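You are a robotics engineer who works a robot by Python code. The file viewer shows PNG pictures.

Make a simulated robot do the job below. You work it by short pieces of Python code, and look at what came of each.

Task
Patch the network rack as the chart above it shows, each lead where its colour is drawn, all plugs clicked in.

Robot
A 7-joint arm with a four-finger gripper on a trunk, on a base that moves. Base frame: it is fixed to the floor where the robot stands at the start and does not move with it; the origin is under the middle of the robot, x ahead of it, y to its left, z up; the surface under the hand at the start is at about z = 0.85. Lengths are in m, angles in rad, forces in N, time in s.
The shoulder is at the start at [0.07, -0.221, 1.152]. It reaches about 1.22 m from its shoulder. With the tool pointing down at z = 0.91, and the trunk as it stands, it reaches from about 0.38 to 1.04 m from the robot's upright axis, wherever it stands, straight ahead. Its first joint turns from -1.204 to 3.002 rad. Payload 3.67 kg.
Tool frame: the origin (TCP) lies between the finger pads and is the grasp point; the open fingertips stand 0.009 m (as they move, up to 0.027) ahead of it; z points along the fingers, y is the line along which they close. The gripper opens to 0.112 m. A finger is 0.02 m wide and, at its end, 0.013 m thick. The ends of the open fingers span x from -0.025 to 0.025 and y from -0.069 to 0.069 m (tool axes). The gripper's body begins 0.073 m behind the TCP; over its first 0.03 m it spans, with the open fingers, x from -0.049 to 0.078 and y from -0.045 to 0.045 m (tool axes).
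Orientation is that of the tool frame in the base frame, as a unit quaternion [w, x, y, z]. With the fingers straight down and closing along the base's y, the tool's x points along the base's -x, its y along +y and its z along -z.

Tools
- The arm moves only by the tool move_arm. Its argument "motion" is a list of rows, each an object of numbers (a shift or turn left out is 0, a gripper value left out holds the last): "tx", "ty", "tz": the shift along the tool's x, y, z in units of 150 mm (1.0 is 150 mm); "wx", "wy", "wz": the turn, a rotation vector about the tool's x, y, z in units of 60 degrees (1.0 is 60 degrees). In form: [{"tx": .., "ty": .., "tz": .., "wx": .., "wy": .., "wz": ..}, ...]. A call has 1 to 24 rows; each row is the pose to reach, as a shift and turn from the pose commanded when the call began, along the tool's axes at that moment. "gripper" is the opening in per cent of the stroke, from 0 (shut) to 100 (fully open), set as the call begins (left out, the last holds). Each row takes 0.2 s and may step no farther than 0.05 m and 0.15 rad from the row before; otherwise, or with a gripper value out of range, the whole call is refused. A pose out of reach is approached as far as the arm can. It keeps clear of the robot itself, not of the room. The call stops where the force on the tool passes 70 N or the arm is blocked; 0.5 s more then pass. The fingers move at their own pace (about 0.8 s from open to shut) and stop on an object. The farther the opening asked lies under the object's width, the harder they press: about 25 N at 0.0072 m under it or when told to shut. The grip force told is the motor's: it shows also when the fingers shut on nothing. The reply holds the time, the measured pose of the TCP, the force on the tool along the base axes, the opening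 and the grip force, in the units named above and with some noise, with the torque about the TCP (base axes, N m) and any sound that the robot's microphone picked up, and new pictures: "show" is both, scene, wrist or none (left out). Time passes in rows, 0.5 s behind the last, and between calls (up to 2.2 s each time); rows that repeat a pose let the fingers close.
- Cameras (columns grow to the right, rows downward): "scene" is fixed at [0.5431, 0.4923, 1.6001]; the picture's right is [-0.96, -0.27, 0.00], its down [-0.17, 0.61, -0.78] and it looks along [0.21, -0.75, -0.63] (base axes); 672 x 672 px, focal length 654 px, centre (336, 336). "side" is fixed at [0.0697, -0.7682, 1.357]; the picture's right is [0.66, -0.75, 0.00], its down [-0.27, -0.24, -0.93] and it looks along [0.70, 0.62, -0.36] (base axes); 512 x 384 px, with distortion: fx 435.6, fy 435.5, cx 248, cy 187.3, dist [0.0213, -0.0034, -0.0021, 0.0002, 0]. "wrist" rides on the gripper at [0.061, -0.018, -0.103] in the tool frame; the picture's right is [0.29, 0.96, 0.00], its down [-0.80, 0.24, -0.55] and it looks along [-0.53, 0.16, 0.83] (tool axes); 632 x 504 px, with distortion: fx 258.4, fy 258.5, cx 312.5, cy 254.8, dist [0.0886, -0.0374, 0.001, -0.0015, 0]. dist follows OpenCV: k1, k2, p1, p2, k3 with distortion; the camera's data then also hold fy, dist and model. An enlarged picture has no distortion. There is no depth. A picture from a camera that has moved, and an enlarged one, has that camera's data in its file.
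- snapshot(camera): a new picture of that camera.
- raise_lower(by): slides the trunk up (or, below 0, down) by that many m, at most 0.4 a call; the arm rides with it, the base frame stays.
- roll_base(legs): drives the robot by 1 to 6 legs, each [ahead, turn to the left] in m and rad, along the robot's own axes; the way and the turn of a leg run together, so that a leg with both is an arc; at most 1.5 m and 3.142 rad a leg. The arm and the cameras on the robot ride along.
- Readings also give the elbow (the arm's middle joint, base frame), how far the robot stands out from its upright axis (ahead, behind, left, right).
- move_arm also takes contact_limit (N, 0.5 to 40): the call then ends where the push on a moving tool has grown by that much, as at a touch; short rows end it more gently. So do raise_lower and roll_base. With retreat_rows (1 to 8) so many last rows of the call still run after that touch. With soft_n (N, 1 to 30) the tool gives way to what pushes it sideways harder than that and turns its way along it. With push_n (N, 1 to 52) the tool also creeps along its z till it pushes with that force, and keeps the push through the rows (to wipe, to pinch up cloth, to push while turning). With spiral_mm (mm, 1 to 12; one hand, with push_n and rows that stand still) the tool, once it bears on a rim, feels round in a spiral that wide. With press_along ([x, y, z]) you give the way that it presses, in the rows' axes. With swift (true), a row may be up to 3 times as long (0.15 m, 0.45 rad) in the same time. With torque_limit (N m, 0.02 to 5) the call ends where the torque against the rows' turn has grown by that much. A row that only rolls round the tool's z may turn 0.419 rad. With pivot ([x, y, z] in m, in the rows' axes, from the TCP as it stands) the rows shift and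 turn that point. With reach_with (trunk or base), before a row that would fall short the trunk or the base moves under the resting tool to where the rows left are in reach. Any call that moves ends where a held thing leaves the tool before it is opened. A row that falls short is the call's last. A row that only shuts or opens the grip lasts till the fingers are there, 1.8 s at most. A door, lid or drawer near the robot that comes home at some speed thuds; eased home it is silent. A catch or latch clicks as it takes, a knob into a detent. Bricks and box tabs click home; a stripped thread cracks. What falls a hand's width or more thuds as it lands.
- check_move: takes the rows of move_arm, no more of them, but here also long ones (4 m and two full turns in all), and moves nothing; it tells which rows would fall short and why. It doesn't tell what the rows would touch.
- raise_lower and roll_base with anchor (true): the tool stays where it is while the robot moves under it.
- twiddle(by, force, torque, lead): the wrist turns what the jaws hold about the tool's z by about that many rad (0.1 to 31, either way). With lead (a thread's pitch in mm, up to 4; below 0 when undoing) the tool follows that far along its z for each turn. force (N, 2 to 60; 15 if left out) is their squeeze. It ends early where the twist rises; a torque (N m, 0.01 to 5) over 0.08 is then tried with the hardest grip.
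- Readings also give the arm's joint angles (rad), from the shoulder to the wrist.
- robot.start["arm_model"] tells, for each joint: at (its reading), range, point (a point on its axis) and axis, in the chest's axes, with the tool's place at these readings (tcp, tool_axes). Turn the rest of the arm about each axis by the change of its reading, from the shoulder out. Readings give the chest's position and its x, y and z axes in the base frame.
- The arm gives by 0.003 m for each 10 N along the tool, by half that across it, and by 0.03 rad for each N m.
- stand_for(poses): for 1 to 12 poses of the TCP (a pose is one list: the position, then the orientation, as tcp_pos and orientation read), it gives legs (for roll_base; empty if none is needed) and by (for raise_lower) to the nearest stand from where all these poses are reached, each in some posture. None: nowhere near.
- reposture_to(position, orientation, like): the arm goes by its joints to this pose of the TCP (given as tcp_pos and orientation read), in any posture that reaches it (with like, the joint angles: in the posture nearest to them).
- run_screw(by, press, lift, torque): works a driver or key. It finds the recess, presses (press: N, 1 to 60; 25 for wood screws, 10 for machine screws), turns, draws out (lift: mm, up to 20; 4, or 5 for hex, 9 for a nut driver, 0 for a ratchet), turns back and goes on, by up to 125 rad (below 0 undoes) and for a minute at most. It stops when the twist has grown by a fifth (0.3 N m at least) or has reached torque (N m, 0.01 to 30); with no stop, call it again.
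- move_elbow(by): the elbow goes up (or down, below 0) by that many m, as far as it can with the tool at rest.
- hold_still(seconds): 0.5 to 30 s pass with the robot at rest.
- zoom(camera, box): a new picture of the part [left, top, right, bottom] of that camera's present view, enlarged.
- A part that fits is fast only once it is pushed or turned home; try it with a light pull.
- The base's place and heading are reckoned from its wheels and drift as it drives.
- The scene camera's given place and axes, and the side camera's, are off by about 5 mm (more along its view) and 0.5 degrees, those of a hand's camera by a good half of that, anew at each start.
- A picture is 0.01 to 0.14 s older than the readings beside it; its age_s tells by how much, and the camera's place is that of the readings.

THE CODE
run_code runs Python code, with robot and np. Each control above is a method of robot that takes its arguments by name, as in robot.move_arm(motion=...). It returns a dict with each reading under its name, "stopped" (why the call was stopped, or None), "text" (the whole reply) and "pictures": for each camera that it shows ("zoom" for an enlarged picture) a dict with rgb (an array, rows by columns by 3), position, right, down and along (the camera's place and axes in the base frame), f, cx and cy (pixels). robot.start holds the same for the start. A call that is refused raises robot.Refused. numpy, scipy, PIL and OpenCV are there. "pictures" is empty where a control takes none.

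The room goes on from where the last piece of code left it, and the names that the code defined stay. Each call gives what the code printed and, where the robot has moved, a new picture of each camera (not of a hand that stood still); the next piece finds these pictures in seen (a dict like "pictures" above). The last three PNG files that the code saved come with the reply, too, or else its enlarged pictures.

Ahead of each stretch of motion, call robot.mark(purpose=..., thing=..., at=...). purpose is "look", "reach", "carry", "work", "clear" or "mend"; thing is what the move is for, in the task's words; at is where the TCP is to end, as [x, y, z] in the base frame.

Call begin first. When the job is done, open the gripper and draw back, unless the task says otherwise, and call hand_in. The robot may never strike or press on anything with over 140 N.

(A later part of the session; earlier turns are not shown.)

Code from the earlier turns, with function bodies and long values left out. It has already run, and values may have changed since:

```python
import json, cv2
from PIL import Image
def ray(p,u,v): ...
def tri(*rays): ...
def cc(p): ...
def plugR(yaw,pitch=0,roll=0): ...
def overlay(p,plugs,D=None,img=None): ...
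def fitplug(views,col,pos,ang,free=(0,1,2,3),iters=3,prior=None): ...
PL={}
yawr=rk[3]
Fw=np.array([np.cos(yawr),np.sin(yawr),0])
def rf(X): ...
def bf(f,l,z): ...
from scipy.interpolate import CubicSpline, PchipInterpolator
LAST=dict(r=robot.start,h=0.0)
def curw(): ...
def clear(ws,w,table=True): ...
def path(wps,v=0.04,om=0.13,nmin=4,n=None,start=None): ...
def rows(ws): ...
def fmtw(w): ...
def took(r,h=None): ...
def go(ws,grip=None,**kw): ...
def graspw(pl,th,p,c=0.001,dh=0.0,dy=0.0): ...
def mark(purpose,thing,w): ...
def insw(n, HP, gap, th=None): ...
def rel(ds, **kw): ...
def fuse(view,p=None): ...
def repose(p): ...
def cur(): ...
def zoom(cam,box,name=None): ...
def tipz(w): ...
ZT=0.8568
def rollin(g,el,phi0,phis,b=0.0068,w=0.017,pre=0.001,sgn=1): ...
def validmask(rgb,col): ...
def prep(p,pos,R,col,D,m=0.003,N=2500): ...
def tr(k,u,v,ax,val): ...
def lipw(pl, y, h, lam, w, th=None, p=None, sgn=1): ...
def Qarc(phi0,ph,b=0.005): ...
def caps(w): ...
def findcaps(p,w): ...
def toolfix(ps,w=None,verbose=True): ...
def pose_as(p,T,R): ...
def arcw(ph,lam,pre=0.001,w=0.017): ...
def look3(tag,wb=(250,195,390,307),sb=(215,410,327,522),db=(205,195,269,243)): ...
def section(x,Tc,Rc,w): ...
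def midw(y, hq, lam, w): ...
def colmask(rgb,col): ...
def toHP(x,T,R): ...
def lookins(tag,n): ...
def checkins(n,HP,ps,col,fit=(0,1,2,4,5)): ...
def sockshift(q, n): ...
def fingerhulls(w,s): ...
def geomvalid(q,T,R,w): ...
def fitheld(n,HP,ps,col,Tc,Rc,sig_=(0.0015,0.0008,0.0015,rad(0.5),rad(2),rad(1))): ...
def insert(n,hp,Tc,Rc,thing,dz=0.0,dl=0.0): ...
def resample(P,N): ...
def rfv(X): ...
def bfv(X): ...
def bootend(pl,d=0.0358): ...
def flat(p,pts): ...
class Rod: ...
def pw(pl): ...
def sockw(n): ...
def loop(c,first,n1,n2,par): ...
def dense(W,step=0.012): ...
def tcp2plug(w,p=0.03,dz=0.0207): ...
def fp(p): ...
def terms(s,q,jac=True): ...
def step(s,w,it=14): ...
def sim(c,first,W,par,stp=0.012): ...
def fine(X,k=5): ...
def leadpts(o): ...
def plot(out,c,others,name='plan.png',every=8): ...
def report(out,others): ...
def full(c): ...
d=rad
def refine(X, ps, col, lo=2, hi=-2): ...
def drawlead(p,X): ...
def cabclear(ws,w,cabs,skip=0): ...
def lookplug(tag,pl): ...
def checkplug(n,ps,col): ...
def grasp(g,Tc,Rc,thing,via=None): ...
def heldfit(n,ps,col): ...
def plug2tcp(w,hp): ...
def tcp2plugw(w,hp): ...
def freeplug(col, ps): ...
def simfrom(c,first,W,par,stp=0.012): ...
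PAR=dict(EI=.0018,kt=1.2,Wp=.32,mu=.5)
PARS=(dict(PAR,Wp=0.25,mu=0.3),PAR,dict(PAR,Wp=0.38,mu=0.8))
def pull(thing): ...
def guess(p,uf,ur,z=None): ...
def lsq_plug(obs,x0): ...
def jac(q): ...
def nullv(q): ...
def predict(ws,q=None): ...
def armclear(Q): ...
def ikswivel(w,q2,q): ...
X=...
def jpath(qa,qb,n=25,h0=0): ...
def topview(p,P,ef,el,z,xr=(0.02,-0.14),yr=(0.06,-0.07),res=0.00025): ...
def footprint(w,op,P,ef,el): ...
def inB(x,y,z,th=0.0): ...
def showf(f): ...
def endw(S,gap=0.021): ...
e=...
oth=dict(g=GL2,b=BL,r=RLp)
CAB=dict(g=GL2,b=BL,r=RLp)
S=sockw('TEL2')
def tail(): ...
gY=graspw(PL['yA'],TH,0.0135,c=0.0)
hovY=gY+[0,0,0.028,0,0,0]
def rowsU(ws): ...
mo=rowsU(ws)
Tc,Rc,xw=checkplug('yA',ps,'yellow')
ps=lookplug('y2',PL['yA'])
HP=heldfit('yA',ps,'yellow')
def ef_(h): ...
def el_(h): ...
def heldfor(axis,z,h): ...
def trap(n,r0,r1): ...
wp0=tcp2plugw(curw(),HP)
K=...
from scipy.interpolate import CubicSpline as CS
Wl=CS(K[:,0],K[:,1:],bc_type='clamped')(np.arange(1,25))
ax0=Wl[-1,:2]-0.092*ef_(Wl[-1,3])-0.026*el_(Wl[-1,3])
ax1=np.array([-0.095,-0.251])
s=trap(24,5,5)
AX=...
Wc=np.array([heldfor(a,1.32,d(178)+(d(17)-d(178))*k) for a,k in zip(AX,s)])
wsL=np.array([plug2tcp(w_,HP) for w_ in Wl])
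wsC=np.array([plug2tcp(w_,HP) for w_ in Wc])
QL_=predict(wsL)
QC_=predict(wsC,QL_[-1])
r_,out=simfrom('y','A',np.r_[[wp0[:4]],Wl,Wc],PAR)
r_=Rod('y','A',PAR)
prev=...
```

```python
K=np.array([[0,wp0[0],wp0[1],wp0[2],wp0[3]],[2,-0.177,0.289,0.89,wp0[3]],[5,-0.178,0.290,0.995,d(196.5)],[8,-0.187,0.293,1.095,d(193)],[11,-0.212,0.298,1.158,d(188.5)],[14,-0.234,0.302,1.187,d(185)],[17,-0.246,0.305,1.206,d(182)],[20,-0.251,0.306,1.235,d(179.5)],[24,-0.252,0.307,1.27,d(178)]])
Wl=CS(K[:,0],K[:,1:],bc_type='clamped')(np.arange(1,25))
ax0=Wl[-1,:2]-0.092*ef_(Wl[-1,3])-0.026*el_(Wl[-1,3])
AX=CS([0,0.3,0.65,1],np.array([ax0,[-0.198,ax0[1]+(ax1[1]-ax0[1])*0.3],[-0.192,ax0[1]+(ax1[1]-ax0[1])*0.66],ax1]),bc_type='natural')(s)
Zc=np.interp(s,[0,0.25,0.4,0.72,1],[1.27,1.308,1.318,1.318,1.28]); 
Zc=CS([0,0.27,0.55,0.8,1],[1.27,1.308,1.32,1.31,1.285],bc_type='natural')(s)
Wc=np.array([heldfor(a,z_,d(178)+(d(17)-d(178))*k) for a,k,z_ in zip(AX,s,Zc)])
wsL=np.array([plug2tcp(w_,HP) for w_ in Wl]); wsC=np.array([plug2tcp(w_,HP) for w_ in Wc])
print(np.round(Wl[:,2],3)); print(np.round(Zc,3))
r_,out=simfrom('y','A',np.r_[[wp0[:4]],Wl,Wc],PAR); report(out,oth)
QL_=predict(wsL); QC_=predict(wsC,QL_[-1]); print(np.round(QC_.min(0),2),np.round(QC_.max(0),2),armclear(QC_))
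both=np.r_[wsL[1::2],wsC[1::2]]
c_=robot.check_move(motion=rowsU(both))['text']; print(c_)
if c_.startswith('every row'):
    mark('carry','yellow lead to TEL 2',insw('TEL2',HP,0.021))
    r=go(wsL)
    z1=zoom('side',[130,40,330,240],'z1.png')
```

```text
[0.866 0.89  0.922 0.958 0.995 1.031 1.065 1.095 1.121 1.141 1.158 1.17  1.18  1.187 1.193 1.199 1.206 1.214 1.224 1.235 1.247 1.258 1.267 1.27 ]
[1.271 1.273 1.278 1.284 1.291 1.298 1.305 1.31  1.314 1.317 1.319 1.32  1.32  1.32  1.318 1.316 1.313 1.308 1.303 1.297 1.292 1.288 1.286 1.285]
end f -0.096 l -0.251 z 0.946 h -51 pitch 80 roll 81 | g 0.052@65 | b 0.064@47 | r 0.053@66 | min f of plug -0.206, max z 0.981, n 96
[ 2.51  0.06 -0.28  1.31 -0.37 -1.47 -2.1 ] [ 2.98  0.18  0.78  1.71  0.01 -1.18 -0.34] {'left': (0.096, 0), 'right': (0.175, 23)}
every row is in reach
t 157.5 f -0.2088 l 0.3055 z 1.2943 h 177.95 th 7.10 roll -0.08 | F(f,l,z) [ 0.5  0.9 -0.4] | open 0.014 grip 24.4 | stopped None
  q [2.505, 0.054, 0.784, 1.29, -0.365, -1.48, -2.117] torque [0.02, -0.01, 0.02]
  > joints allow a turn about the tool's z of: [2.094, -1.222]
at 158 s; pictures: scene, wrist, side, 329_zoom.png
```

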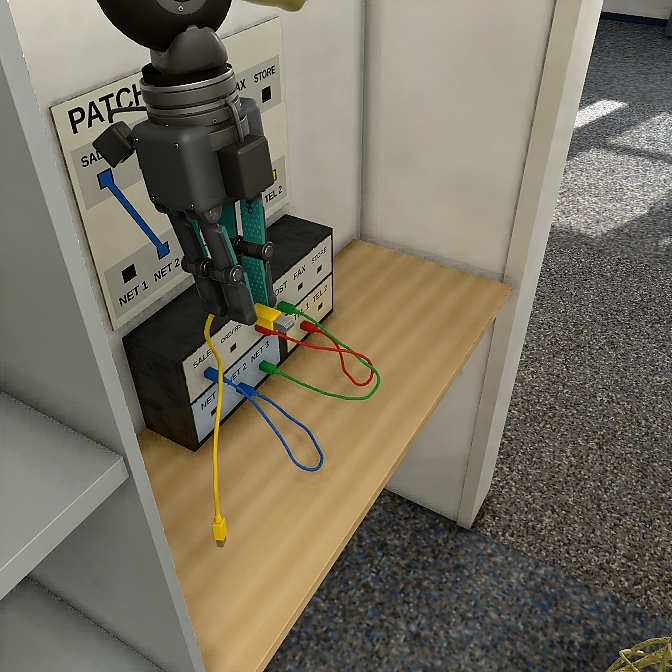

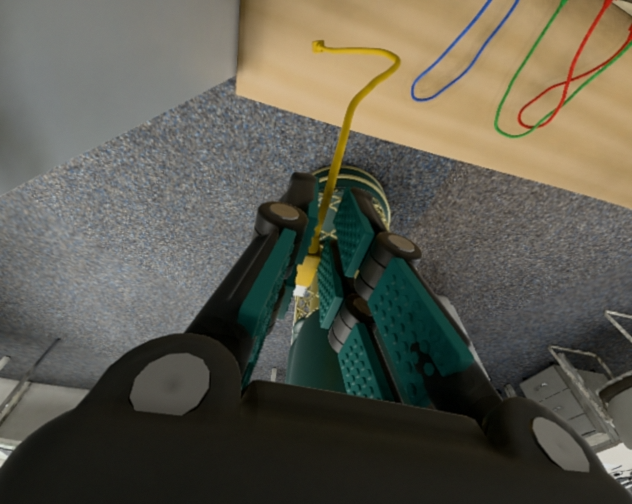

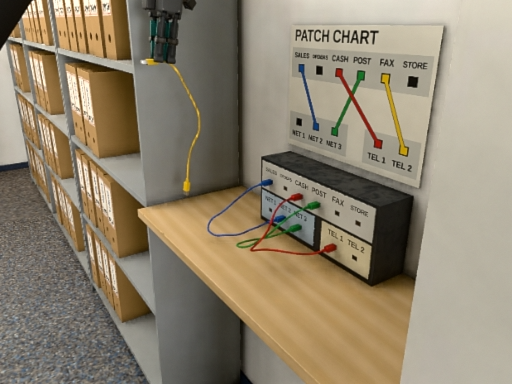

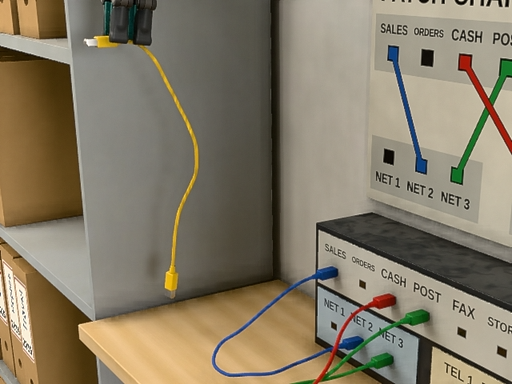

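```python
a=dict(seen['scene']); a['cam']='scene'; b=dict(seen['side']); b['cam']='side'
X,e=tri([ray(cc(a),221,547),ray(cc(b),186.5,196)]); print(rf(X),e)
print(tcp2plugw(curw(),HP))
for i in range(3):
    a=robot.snapshot(camera='side')['pictures']['side']['rgb'][170:200,170:205].astype(float)
    m=(a[...,0]>150)&(a[...,2]<70); v,u=np.nonzero(m); print(u.mean()+170,v.mean()+170)
```

```text
Traceback (most recent call last):
  File "code128", line 2, in <module>
    X,e=tri([ray(cc(a),221,547),ray(cc(b),186.5,196)]); print(rf(X),e)
        ~~~^^^^^^^^^^^^^^^^^^^^^^^^^^^^^^^^^^^^^^^^^^^
  File "code4", line 23, in tri
    M=np.eye(3)-np.outer(d,d);A+=M;b+=M@o
      ~~~~~~~~~^~~~~~~~~~~~~~
ValueError: operands could not be broadcast together with shapes (3,3) (6,6)
at 158 s; pictures: none, as the robot has not moved
```

```python
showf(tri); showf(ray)
ra=ray(cc(a),221,547); print(ra)
a=dict(seen['scene']); a['cam']='scene'; b=dict(seen['side']); b['cam']='side'
def tri2(obs):
    A=np.zeros((3,3));bb=np.zeros(3);R_=[]
    for p,u,v in obs:
        rr=ray(p,u,v)
        o,dd=(rr if isinstance(rr,tuple) else (p['position'],rr))
        M=np.eye(3)-np.outer(dd,dd)/(dd@dd);A+=M;bb+=M@o;R_.append((M,o))
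    X=np.linalg.solve(A,bb); return X,[np.linalg.norm(M@(X-o)) for M,o in R_]
X,e=tri2([(cc(a),221,547),(cc(b),186.5,196)]); print(rf(X),e)
print(tcp2plugw(curw(),HP))
for i in range(4):
    a_=robot.snapshot(camera='side')['pictures']['side']['rgb'][175:200,160:215].astype(float)
    m=(a_[...,0]>150)&(a_[...,2]<70); v,u=np.nonzero(m); print(u.mean()+160,v.mean()+175)
```

```text
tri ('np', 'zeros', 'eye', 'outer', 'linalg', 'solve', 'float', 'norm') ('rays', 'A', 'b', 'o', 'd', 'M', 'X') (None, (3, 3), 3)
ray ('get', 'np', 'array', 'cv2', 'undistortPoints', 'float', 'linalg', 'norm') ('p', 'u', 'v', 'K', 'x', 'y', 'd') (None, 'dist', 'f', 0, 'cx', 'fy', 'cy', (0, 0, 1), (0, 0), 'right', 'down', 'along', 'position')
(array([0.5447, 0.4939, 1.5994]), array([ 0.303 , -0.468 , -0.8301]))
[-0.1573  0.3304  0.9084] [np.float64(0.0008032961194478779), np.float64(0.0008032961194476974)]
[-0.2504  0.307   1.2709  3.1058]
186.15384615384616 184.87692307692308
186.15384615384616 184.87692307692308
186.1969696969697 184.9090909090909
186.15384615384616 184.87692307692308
at 158 s; pictures: none, as the robot has not moved
```

```python
mo=rowsU(wsC)
r=took(robot.move_arm(motion=mo),wsC[-1,3])
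z1=zoom('side',[280,20,480,330],'z1.png')
```

```text
t 163.8 f -0.0533 l -0.2102 z 1.3087 h 17.26 th 6.74 roll -0.29 | F(f,l,z) [-0.   0.1 -0.4] | open 0.0144 grip 24.4 | stopped None
  q [2.82, 0.251, -0.148, 1.473, -0.173, -1.196, -0.213] torque [-0.02, -0.04, -0.01]
  > joints allow a turn about the tool's z of: [3.142, -3.316]
at 165 s; pictures: scene, wrist, side, 336_zoom.png
```

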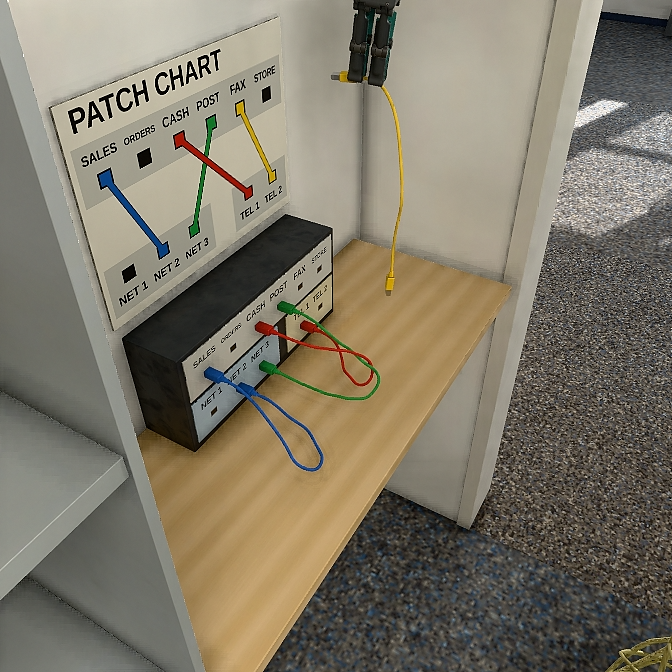

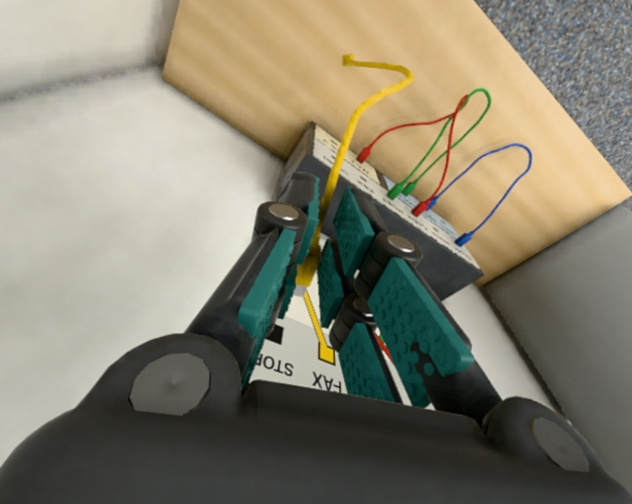

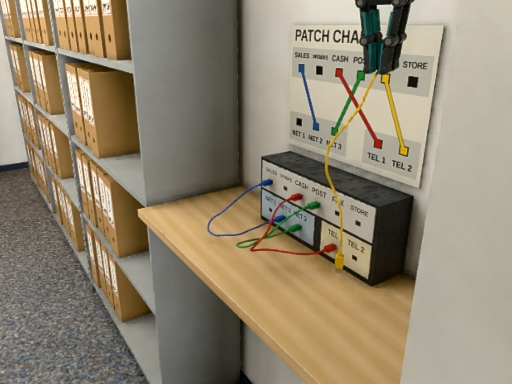

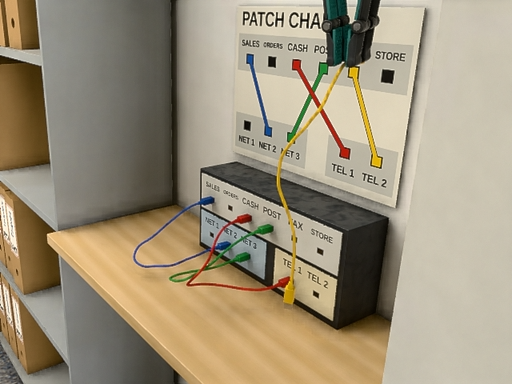

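```python
a=dict(seen['scene']); a['cam']='scene'; b=dict(seen['side']); b['cam']='side'
X,e=tri2([(cc(a),388.5,295),(cc(b),339,274)]); print(rf(X),e)
wp0=tcp2plugw(curw(),HP); print(wp0)
wins=insw('TEL2',HP,0.021); pe=tcp2plugw(wins,HP); print(pe)
K=np.array([[0,*wp0[:4]],[3,-0.013,-0.203,1.255,d(15)],[5,-0.016,-0.208,1.218,d(12)],[8,-0.048,-0.214,1.172,d(8)],[11,-0.078,-0.210,1.105,d(4)],[14,-0.084,-0.195,1.025,d(1.5)],[17,-0.073,-0.172,0.95,d(0.3)],[20,-0.050,-0.155,0.905,0],[22,-0.031,-0.1505,0.8965,0],[24,*pe[:4]]])
Wd=np.stack([PchipInterpolator(np.r_[-1,K[:,0],25],np.r_[K[0,j],K[:,j],K[-1,j]])(np.arange(1,25)) for j in range(1,5)],1)
print(np.round(Wd,3))
for par in PARS:
    r_,out=simfrom('y','A',np.r_[[wp0[:4]],Wd,[endw(S,0.0)]],par); report(out,oth)
wsD=np.array([plug2tcp(w_,HP) for w_ in Wd]); wsD[-1]=wins
Qd=predict(wsD); print(armclear(Qd),np.round(Qd[-1],2)); print(clear(wsD,0.014)); print(cabclear(wsD,0.014,CAB))
wfin=np.array([insw('TEL2',HP,0.0)]); print(clear(wfin,0.024),cabclear(wfin,0.024,CAB))
print('nose to rack',min(-(w_[0]+0.014) for w_ in Wd if w_[2]<1.05))
print(robot.check_move(motion=rows(wsD))['text'])
```

```text
[-0.1048 -0.209   0.9224] [np.float64(0.0005195129414896473), np.float64(0.0005195129414896793)]
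[-0.0136 -0.1981  1.285   0.3012]
[-0.021  -0.15    0.8955  0.    ]
[[-0.013 -0.199  1.28   0.295]
 [-0.013 -0.201  1.269  0.28 ]
 [-0.013 -0.203  1.255  0.262]
 [-0.014 -0.205  1.237  0.237]
 [-0.016 -0.208  1.218  0.209]
 [-0.023 -0.211  1.203  0.186]
 [-0.036 -0.213  1.188  0.163]
 [-0.048 -0.214  1.172  0.14 ]
 [-0.06  -0.213  1.152  0.115]
 [-0.071 -0.212  1.129  0.091]
 [-0.078 -0.21   1.105  0.07 ]
 [-0.081 -0.207  1.079  0.053]
 [-0.083 -0.201  1.052  0.038]
 [-0.084 -0.195  1.025  0.026]
 [-0.082 -0.188  0.998  0.017]
 [-0.078 -0.18   0.972  0.01 ]
 [-0.073 -0.172  0.95   0.005]
 [-0.067 -0.165  0.931  0.003]
 [-0.059 -0.159  0.915  0.001]
 [-0.05  -0.155  0.905  0.   ]
 [-0.04  -0.152  0.899  0.   ]
 [-0.031 -0.15   0.896  0.   ]
 [-0.024 -0.15   0.896  0.   ]
 [-0.021 -0.15   0.895  0.   ]]
end f -0.088 l -0.277 z 0.857 h -51 pitch -0 roll 1 | g 0.098@40 | b 0.203@40 | r 0.057@40 | min f of plug -0.118, max z 0.956, n 41
end f -0.107 l -0.257 z 0.857 h -55 pitch -0 roll 1 | g 0.081@40 | b 0.176@40 | r 0.053@40 | min f of plug -0.118, max z 0.946, n 41
end f -0.113 l -0.243 z 0.857 h -52 pitch 0 roll 1 | g 0.076@40 | b 0.164@40 | r 0.050@40 | min f of plug -0.116, max z 0.940, n 41
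{'left': (0.54, 22), 'right': (0.146, 1)} [ 2.42  0.18 -0.15  1.79 -0.08 -0.5   0.1 ]
{'rack': (0.0238, 'box', 23), 'back': (0.1047, 'box', 1), 'left': (0.5379, 'wrist', 23), 'right': (0.1654, 'wrist', 6), 'table': (0.0391, 'fingers', 23)}
{'g': (0.078, 'body', 23), 'b': (0.214, 'fingers', 23), 'r': (0.037, 'fingers', 23)}
{'rack': (0.0028, 'box', 0), 'back': (0.0958, 'box', 0), 'left': (0.5379, 'wrist', 0), 'right': (0.2401, 'wrist', 0), 'table': (0.0385, 'fingers', 0)} {'g': (0.077, 'body', 0), 'b': (0.209, 'fingers', 0), 'r': (0.032, 'fingers', 0)}
nose to rack 0.0069999999999999524
every row is in reach
at 168 s; pictures: scene, wrist, side
```

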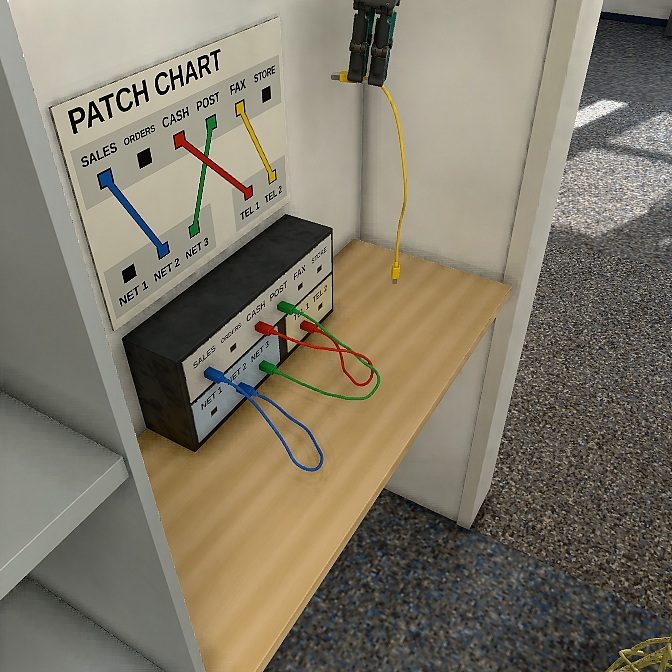

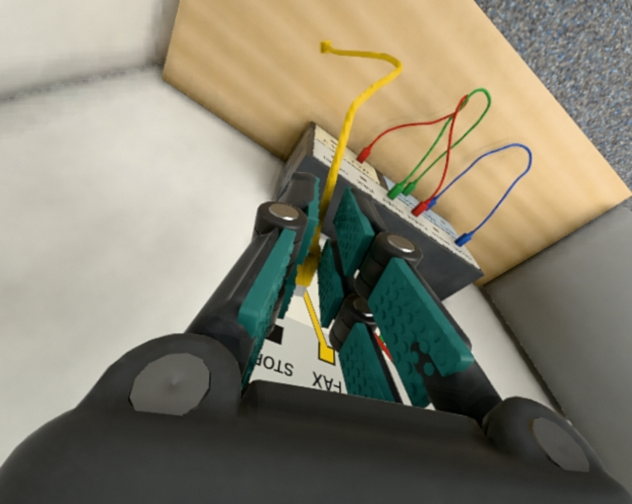

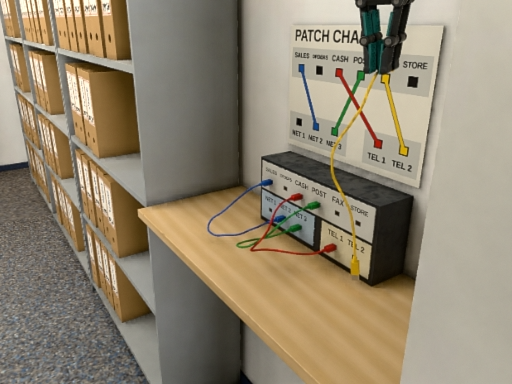

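```python
r=go(wsD)
ps=lookins('y3','TEL2')
Tc,Rc=toolfix(ps[1:])
hp,Tc2,Rc2=fitheld('TEL2',HP,ps,'yellow',Tc,Rc)
```

```text
t 173.2 f -0.0625 l -0.1484 z 0.9198 h -0.21 th 7.03 roll 0.11 | F(f,l,z) [ 0.1 -0.6 -0.3] | open 0.0144 grip 24.8 | stopped None
  q [2.419, 0.171, -0.154, 1.789, -0.061, -0.492, 0.094] torque [-0.02, -0.03, -0.02]
  > joints allow a turn about the tool's z of: [3.665, -3.84]
toolfix 1 caps; shift (f,l,z) mm [ 0.22 -0.29 -0.1 ] rot [0.1 0.  0.1] res [-0.1 -0. ]
wrist socket shift mm [0.77 0.14] score 24.6; scene socket shift mm [-0.01  0.04] score 56.8; side socket shift mm [-0.07  0.18] score 48.7; 
HP [-0.0396  0.0001  0.029 ] [ 0.4945  6.8626 -0.2369] | nose tip from socket mm [-6.5  0.7  0.3] angles [ 0.3 -0.2 -0.2]
at 173 s; pictures: scene, wrist, side, o0.png
```

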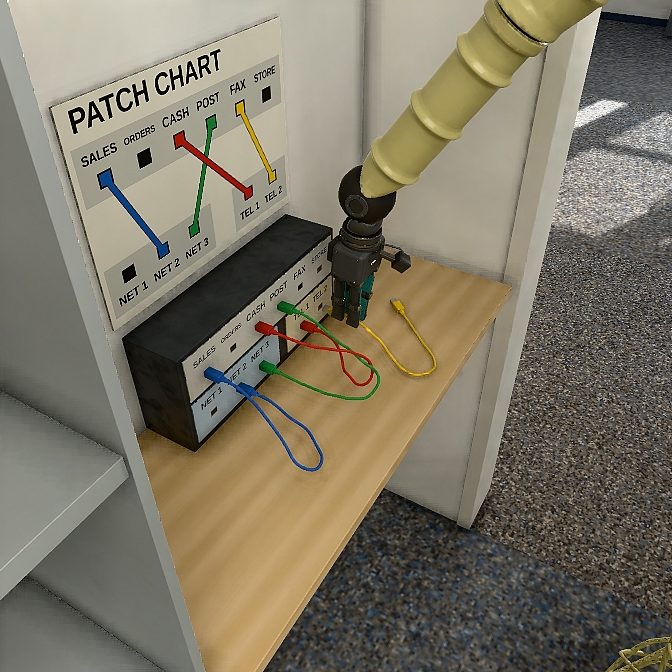

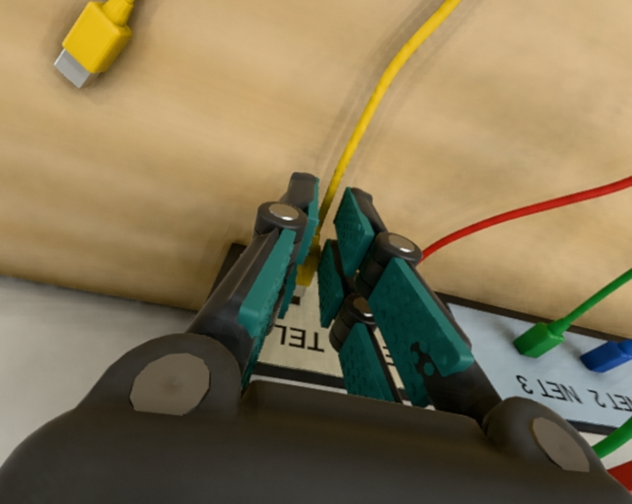

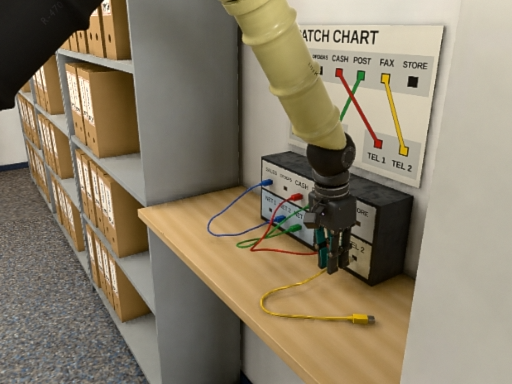

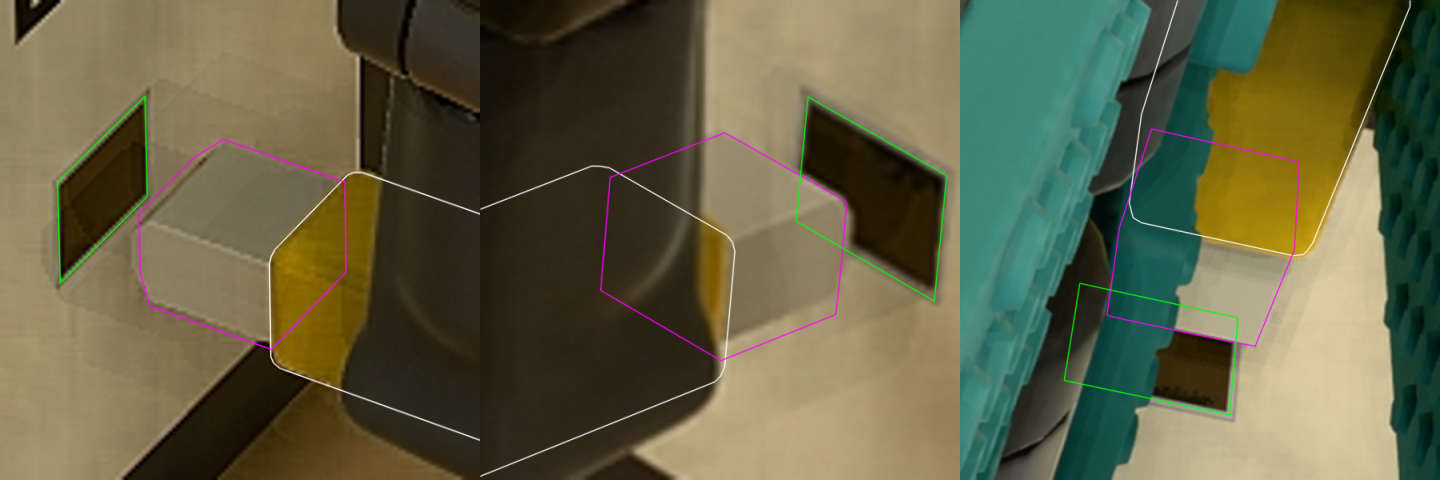

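```python
ok=insert('TEL2',hp,Tc2,Rc2,'yellow plug',dz=0.0003)
print(ok)
if ok:
    F=np.array(LAST['r']['ft_force'])@Fw
    dd=(-F+5.0)*0.00040
    mark('work','light pull on yellow plug',curw()+[-dd,0,0,0,0,0])
    r=rel([[-dd*k,0,0] for k in (0.35,0.7,0.9,1.0)])
pl0=np.r_[bf(-0.10,-0.27,ZT),yawr+d(-48),0,0]
ps=lookplug('y4',pl0)
```

```text
t 174.9 f -0.0512 l -0.1494 z 0.9193 h -0.25 th 6.42 roll 0.47 | F(f,l,z) [-3.6 -0.6 -0.5] | open 0.0141 grip 25.0 | stopped None
  q [2.403, 0.183, -0.148, 1.752, -0.059, -0.522, 0.089] torque [0.04, 0.11, 0.01]
  > joints allow a turn about the tool's z of: [3.665, -3.84]
t 176.6 f -0.0424 l -0.1495 z 0.9188 h -0.24 th 6.14 roll 0.51 | F(f,l,z) [-12.9  -0.9   0.4] | open 0.0141 grip 24.5 | stopped None
  q [2.389, 0.187, -0.145, 1.721, -0.059, -0.545, 0.087] torque [0.03, 0.27, 0.03]
  > joints allow a turn about the tool's z of: [3.665, -3.84]
  > heard: snap
True
t 177.5 f -0.0423 l -0.1494 z 0.9191 h -0.29 th 6.92 roll 0.45 | F(f,l,z) [ 5.5 -0.5 -1.7] | open 0.0141 grip 24.8 | stopped None
  q [2.396, 0.182, -0.148, 1.735, -0.059, -0.524, 0.089] torque [-0.02, -0.04, -0.05]
  > joints allow a turn about the tool's z of: [3.665, -3.84]
at 178 s; pictures: scene, wrist, side, 348_zoom.png, 349_zoom.png, 350_zoom.png
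```

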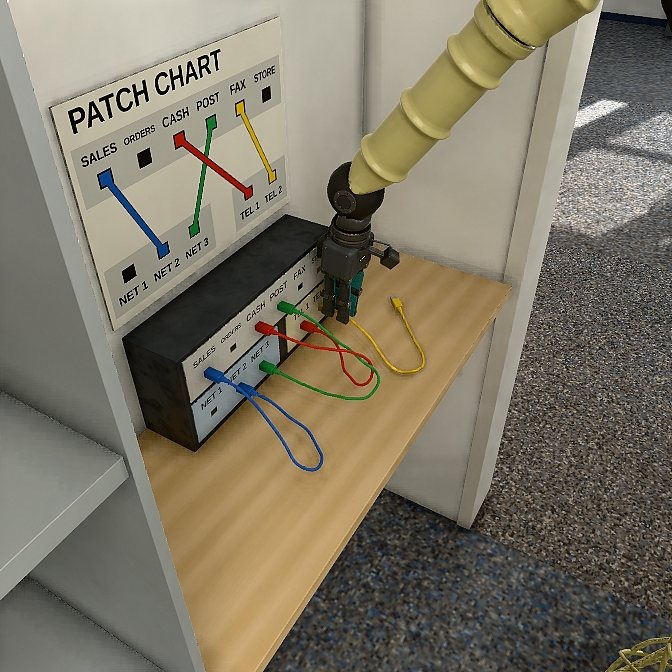

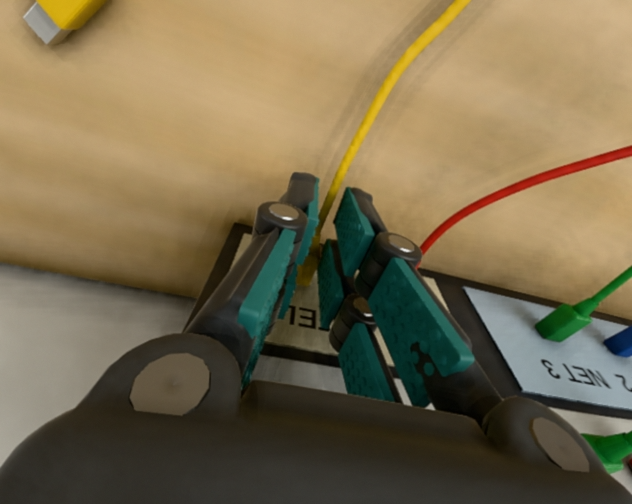

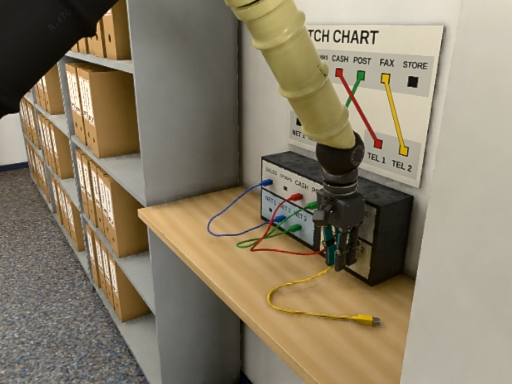

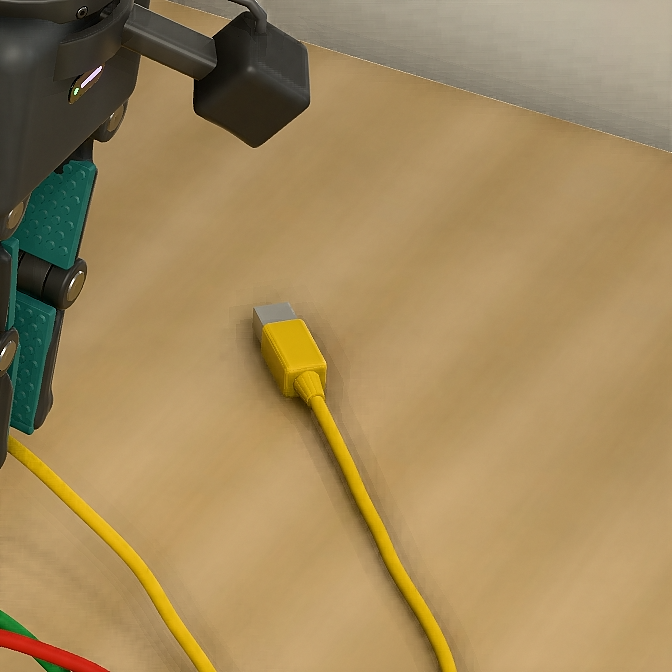

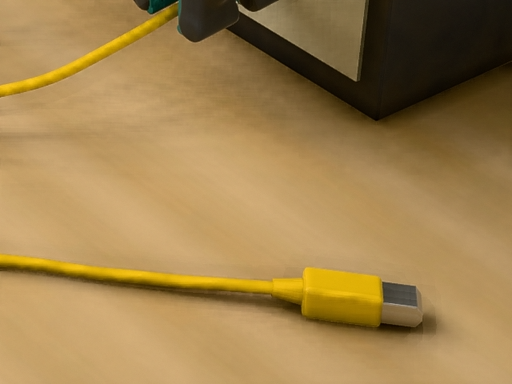

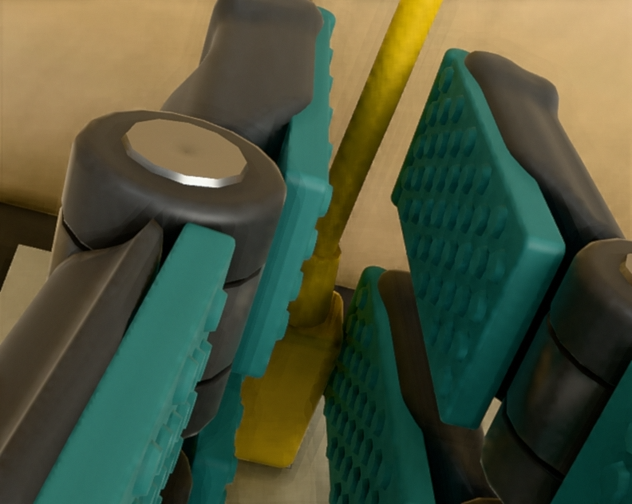

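```python
vs=[cc(ps[1]),cc(ps[2])]
g0=guess(cc(ps[1]),(283,335),(305,382))
x,e=fitplug(vs,'yellow',g0[0],g0[1],free=(0,1,3)); print(pw(x),e)
x2,e2=fitplug(vs,'yellow',x[:3],x[3:],free=(0,1,2,3,5)); print(pw(x2),x2[5],e2)
x3,e3=fitplug(vs,'yellow',x[:3]+[0,0,0.001],[x[3],0,np.pi/2],free=(0,1,3)); print('on edge:',e3)
PL['yB']=x
Image.fromarray(np.hstack([cv2.resize(overlay(v,[(x[:3],plugR(*x[3:]))]),(int(480*v['rgb'].shape[1]/v['rgb'].shape[0]),480)) for v in vs])).save('o0.png')
g=graspw(PL['yB'],0.0,0.0065,c=0.0012); hov=g+[0,0,0.027,0,0,0]
print(fmtw(g)); print(clear(np.array([g,hov]),0.024))
w0=curw()
mid=np.array([-0.085,-0.2,0.938,(g[3])*0.42,d(3.5),0])
ws=np.r_[[w0],path([w0+[-0.005,0,0.02,0,0,0],mid,hov],v=0.03)]
print(np.round(ws,4))
for i in range(len(ws)): print(clear(ws[i:i+1],0.024)['rack'],end=' ')
print(cabclear(ws,0.024,CAB)); Qp=predict(ws); print(armclear(Qp),np.round(Qp[-1],2))
```

```text
[-0.0854 -0.28    0.8568 -0.7856] 0.22901909718989344
[-0.0853 -0.2803  0.8559 -0.7952] 0.14635880317908045 0.19542745528082606
on edge: 0.31226332081190955
f -0.1077 l -0.2577 z 0.8784 h -45.01 th 0.00 roll 0.00
{'rack': (0.0697, 'wrist', 0), 'back': (0.1407, 'wrist', 1), 'left': (0.6378, 'cam', 0), 'right': (0.1323, 'wrist', 1), 'table': (0.0005, 'fingers', 0)}
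[[-0.0421 -0.1493  0.919  -0.0053  0.12    0.0077]
 [-0.043  -0.1493  0.9238 -0.0053  0.12    0.0077]
 [-0.0462 -0.1493  0.9381 -0.0053  0.12    0.0077]
 [-0.0629 -0.1635  0.9388 -0.0933  0.1032  0.0048]
 [-0.0758 -0.1833  0.9385 -0.2184  0.0801  0.0015]
 [-0.086  -0.202   0.9379 -0.3439  0.0589  0.    ]
 [-0.0945 -0.2191  0.9333 -0.4699  0.0401  0.    ]
 [-0.1014 -0.2353  0.9241 -0.596   0.0229  0.    ]
 [-0.1056 -0.248   0.9141 -0.7013  0.0097  0.    ]
 [-0.1073 -0.2553  0.9076 -0.7645  0.0024  0.    ]
 [-0.1077 -0.2577  0.9054 -0.7856  0.      0.    ]]
(0.0035, 'box', 0) (0.0043, 'box', 0) (0.0075, 'box', 0) (0.0216, 'box', 0) (0.0314, 'box', 0) (0.0396, 'box', 0) (0.0499, 'body', 0) (0.0554, 'body', 0) (0.0648, 'body', 0) (0.0717, 'body', 0) (0.0741, 'body', 0) {'g': (0.077, 'body', 0), 'b': (0.208, 'fingers', 0), 'r': (0.031, 'fingers', 0)}
{'left': (0.539, 0), 'right': (0.142, 10)} [ 2.41  0.18 -0.36  1.82  0.2  -0.58  0.5 ]
at 178 s; pictures: o0.png
```

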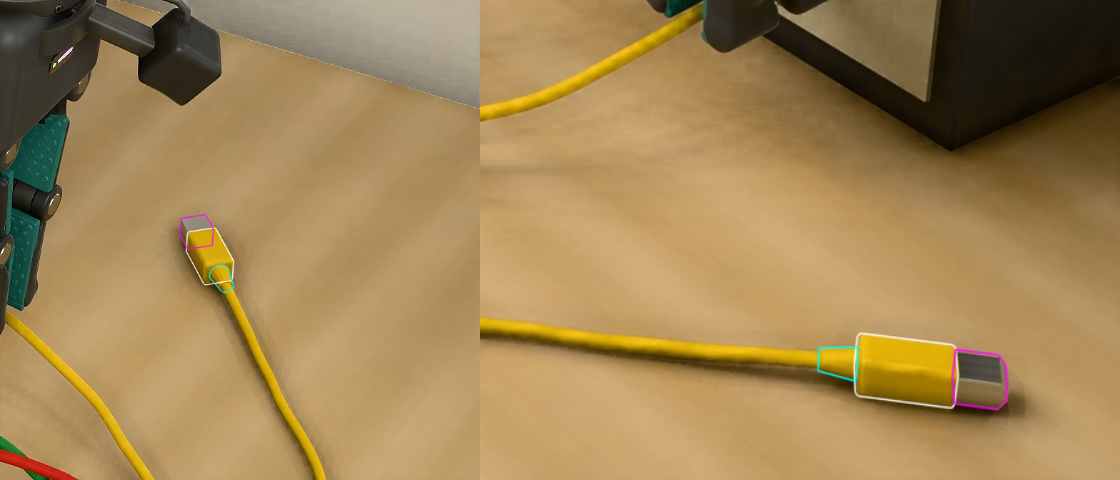

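```python
mark('reach','second yellow plug',hov)
r=go(ws,grip=0.024)
ps=lookplug('y5',PL['yB'])
Tc,Rc,xw=checkplug('yB',ps,'yellow')
```

```text
t 180.7 f -0.1114 l -0.2577 z 0.9063 h -45.37 th -0.07 roll 0.04 | F(f,l,z) [-1.  -0.3 -0.5] | open 0.024 grip 0.1 | stopped None
  q [2.417, 0.178, -0.363, 1.836, 0.206, -0.581, 0.499] torque [0.0, 0.0, -0.01]
  > joints allow a turn about the tool's z of: [3.142, -4.538]
toolfix 3 caps; shift (f,l,z) mm [ 0.25 -0.17  0.43] rot [ 0.1 -0.1 -0.1] res [-0.1  0.1  0.3  0.2 -0.2 -0.1]
wrist view puts the plug at [-0.0858 -0.2802  0.8568] -44.87560781822061 room cameras [-0.0854 -0.28    0.8568] -45.01136667476093
at 181 s; pictures: scene, wrist, side, o0.png, o1.png, o2.png
```

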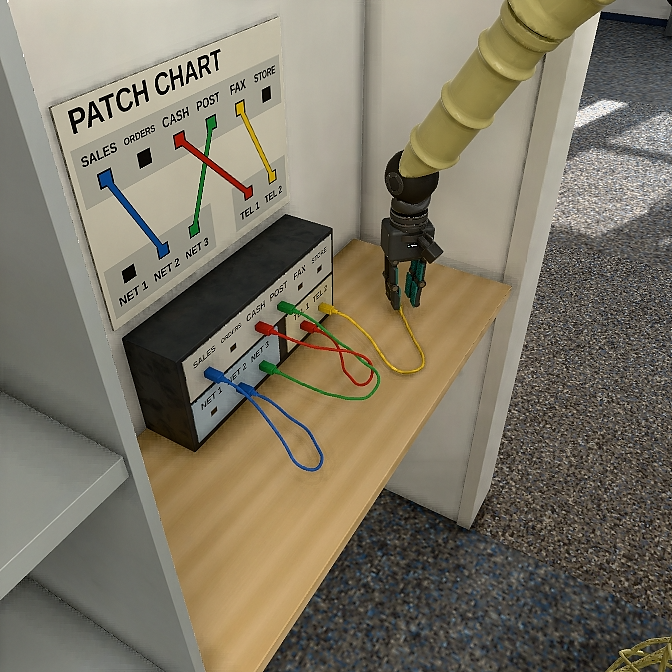

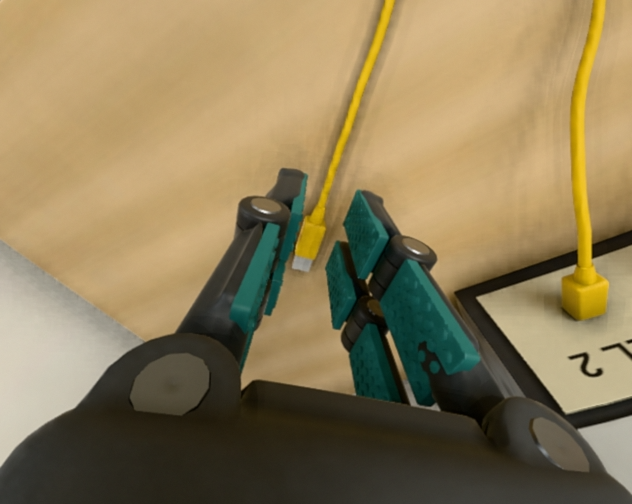

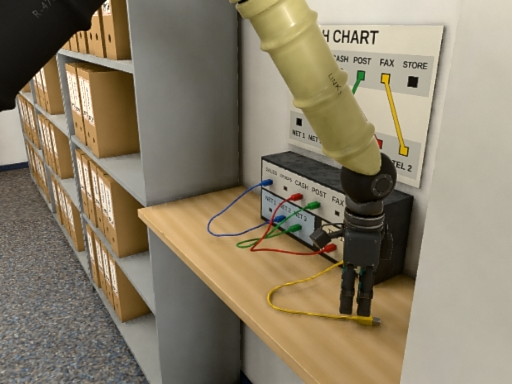

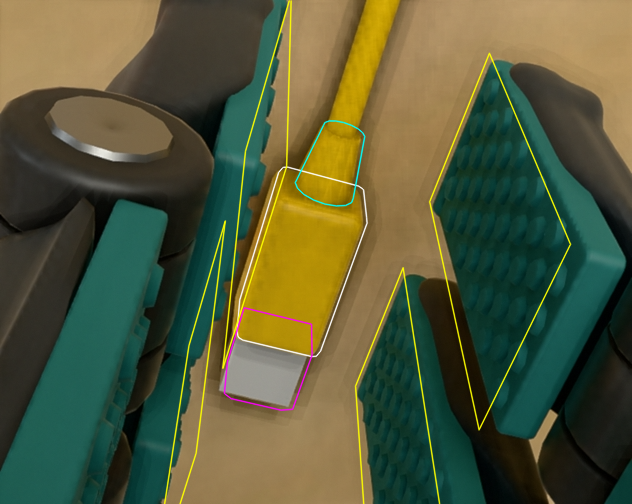

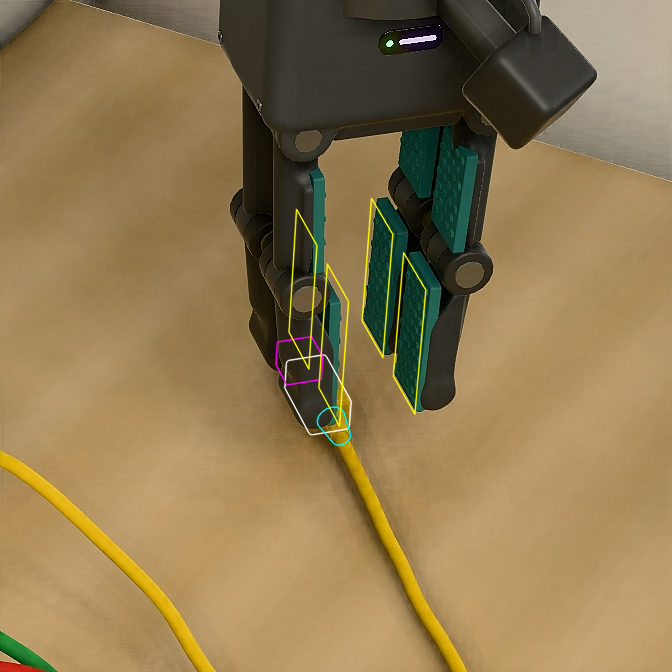

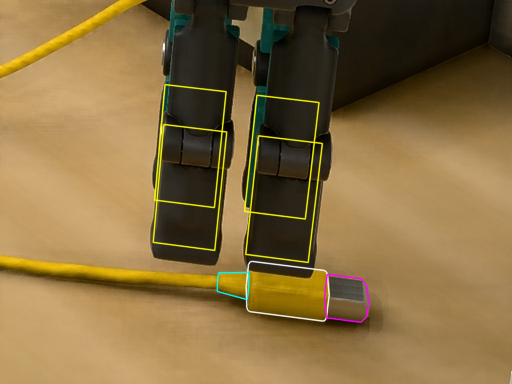

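```python
r=grasp(g,Tc,Rc,'second yellow plug')
ps=lookplug('y6',PL['yB'])
HP=heldfit('yB',ps,'yellow')
wins=insw('FAX',HP,0.021); print(fmtw(wins))
Wc=[[-0.085,-0.272,0.888,d(-41)],[-0.075,-0.21,0.955,d(-22)],[-0.058,-0.135,0.980,d(-6)],[-0.038,-0.095,0.977,d(-0.5)]]
tw=[plug2tcp(np.array(w_),HP) for w_ in Wc]+[wins]
ws=path(tw,v=0.026,om=0.11)
print(len(ws)); print(np.round(ws,3))
print(clear(ws,0.014)); print(cabclear(ws,0.014,CAB)); Qp=predict(ws); print(armclear(Qp)); print(np.round(Qp[-1],2))
wfin=np.array([insw('FAX',HP,0.0)]); print(clear(wfin,0.024),cabclear(wfin,0.024,CAB))
```

```text
t 182.3 f -0.1072 l -0.2570 z 0.8778 h -44.81 th -0.13 roll 0.13 | F(f,l,z) [ 0.  -0.5  0.4] | open 0.024 grip 0.0 | stopped None
  q [2.372, 0.195, -0.346, 1.822, 0.208, -0.545, 0.49] torque [0.0, -0.01, 0.01]
  > joints allow a turn about the tool's z of: [3.142, -4.538]
t 183.0 f -0.1073 l -0.2569 z 0.8779 h -44.81 th -0.16 roll 0.11 | F(f,l,z) [0.3 0.5 0.1] | open 0.0141 grip 25.1 | stopped None
  q [2.372, 0.195, -0.346, 1.822, 0.208, -0.546, 0.49] torque [-0.03, 0.0, 0.0]
  > mean force: [0.0, -0.17, 0.21]
  > joints allow a turn about the tool's z of: [3.142, -4.538]
toolfix 1 caps; shift (f,l,z) mm [-0.77 -0.44  0.11] rot [ 0.1 -0.3  0.1] res [-0.3  0. ]
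HP [-0.0318  0.      0.0212] [-0.     -0.1526 -0.1296]
f -0.0528 l -0.0901 z 0.9967 h 0.00 th -0.15 roll 0.13
13
[[-0.108 -0.257  0.882 -0.775 -0.003  0.002]
 [-0.109 -0.255  0.895 -0.751 -0.003  0.002]
 [-0.109 -0.249  0.915 -0.697 -0.003  0.002]
 [-0.108 -0.237  0.937 -0.611 -0.003  0.002]
 [-0.107 -0.221  0.957 -0.512 -0.003  0.002]
 [-0.105 -0.202  0.973 -0.406 -0.003  0.002]
 [-0.102 -0.181  0.986 -0.3   -0.003  0.002]
 [-0.097 -0.158  0.996 -0.201 -0.003  0.002]
 [-0.09  -0.134  1.001 -0.113 -0.003  0.002]
 [-0.082 -0.111  1.    -0.046 -0.003  0.002]
 [-0.069 -0.094  0.998 -0.008 -0.003  0.002]
 [-0.057 -0.091  0.997 -0.001 -0.003  0.002]
 [-0.053 -0.09   0.997  0.    -0.003  0.002]]
{'rack': (0.0257, 'fingers', 12), 'back': (0.085, 'wrist', 12), 'left': (0.4785, 'wrist', 12), 'right': (0.1322, 'wrist', 0), 'table': (0.0049, 'fingers', 0)}
{'g': (0.037, 'fingers', 12), 'b': (0.174, 'fingers', 12), 'r': (0.068, 'fingers', 10)}
{'left': (0.489, 12), 'right': (0.142, 0)}
[ 2.46  0.11 -0.11  1.66 -0.02 -0.79  0.13]
{'rack': (0.0047, 'fingers', 0), 'back': (0.064, 'wrist', 0), 'left': (0.4785, 'wrist', 0), 'right': (0.2993, 'wrist', 0), 'table': (0.1187, 'fingers', 0)} {'g': (0.032, 'fingers', 0), 'b': (0.169, 'fingers', 0), 'r': (0.073, 'fingers', 0)}
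at 183 s; pictures: scene, wrist, side, o0.png
```

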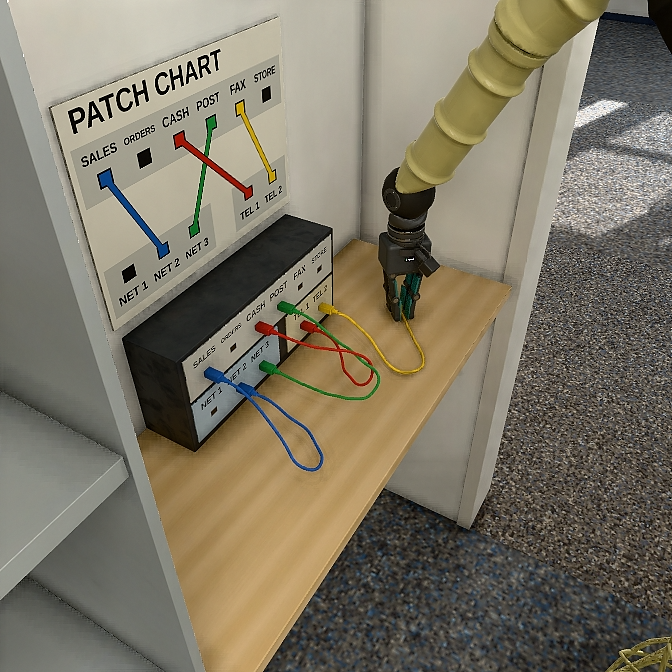

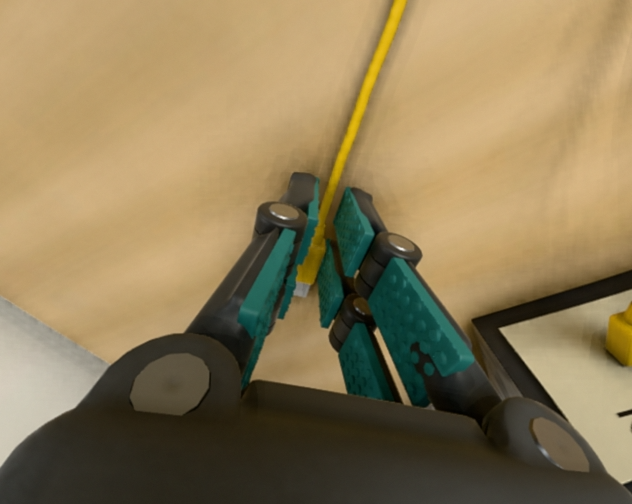

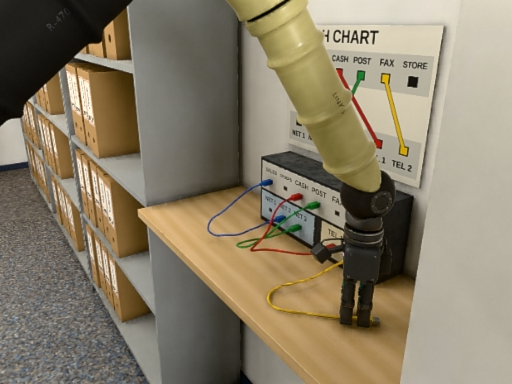

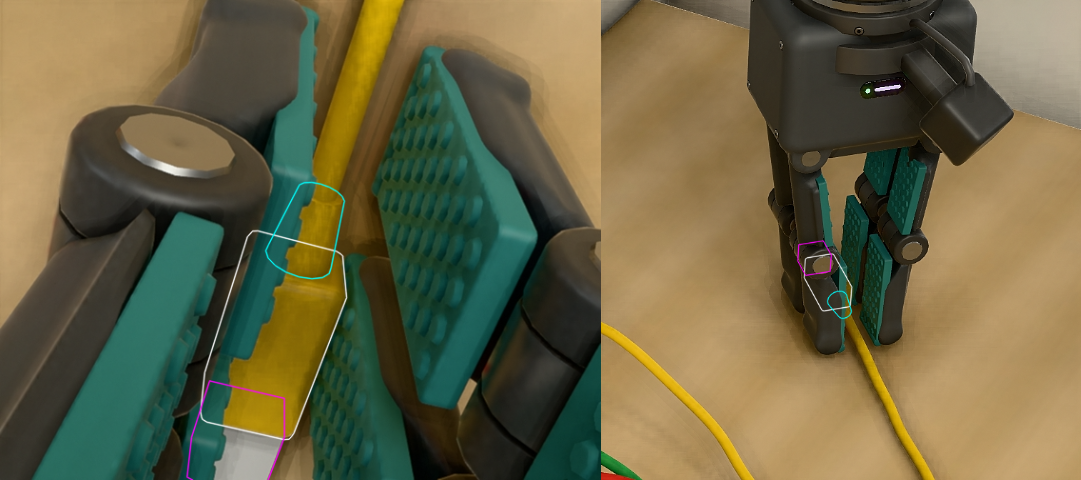

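```python
ws=path(tw,v=0.023,om=0.10)
mark('carry','second yellow plug to FAX',wins)
r=go(ws)
ps=lookins('y7','FAX')
Tc,Rc=toolfix(ps[1:])
hp,Tc2,Rc2=fitheld('FAX',HP,ps,'yellow',Tc,Rc)
```

```text
t 186.4 f -0.0515 l -0.0870 z 0.9952 h -0.21 th -0.17 roll -0.01 | F(f,l,z) [-0.5  0.5 -0.2] | open 0.0141 grip 25.0 | stopped None
  q [2.456, 0.099, -0.106, 1.658, -0.012, -0.796, 0.136] torque [-0.02, -0.01, 0.0]
  > joints allow a turn about the tool's z of: [2.269, -3.84]
toolfix 3 caps; shift (f,l,z) mm [-0.26 -1.14  0.99] rot [ 0.4 -0.1  0.1] res [-0.1  0.3 -0.3 -0.2 -0.2  0.1]
wrist socket shift mm [0.68 0.11] score 36.8; scene socket shift mm [-0.04  0.13] score 55.0; side socket shift mm [0.03 0.12] score 42.3; 
HP [-0.0318 -0.0001  0.0215] [-0.0232 -0.1896 -0.2174] | nose tip from socket mm [-7.1  0.9 -1. ] angles [-0.2 -0.  -0.2]
at 186 s; pictures: scene, wrist, side, o0.png
```

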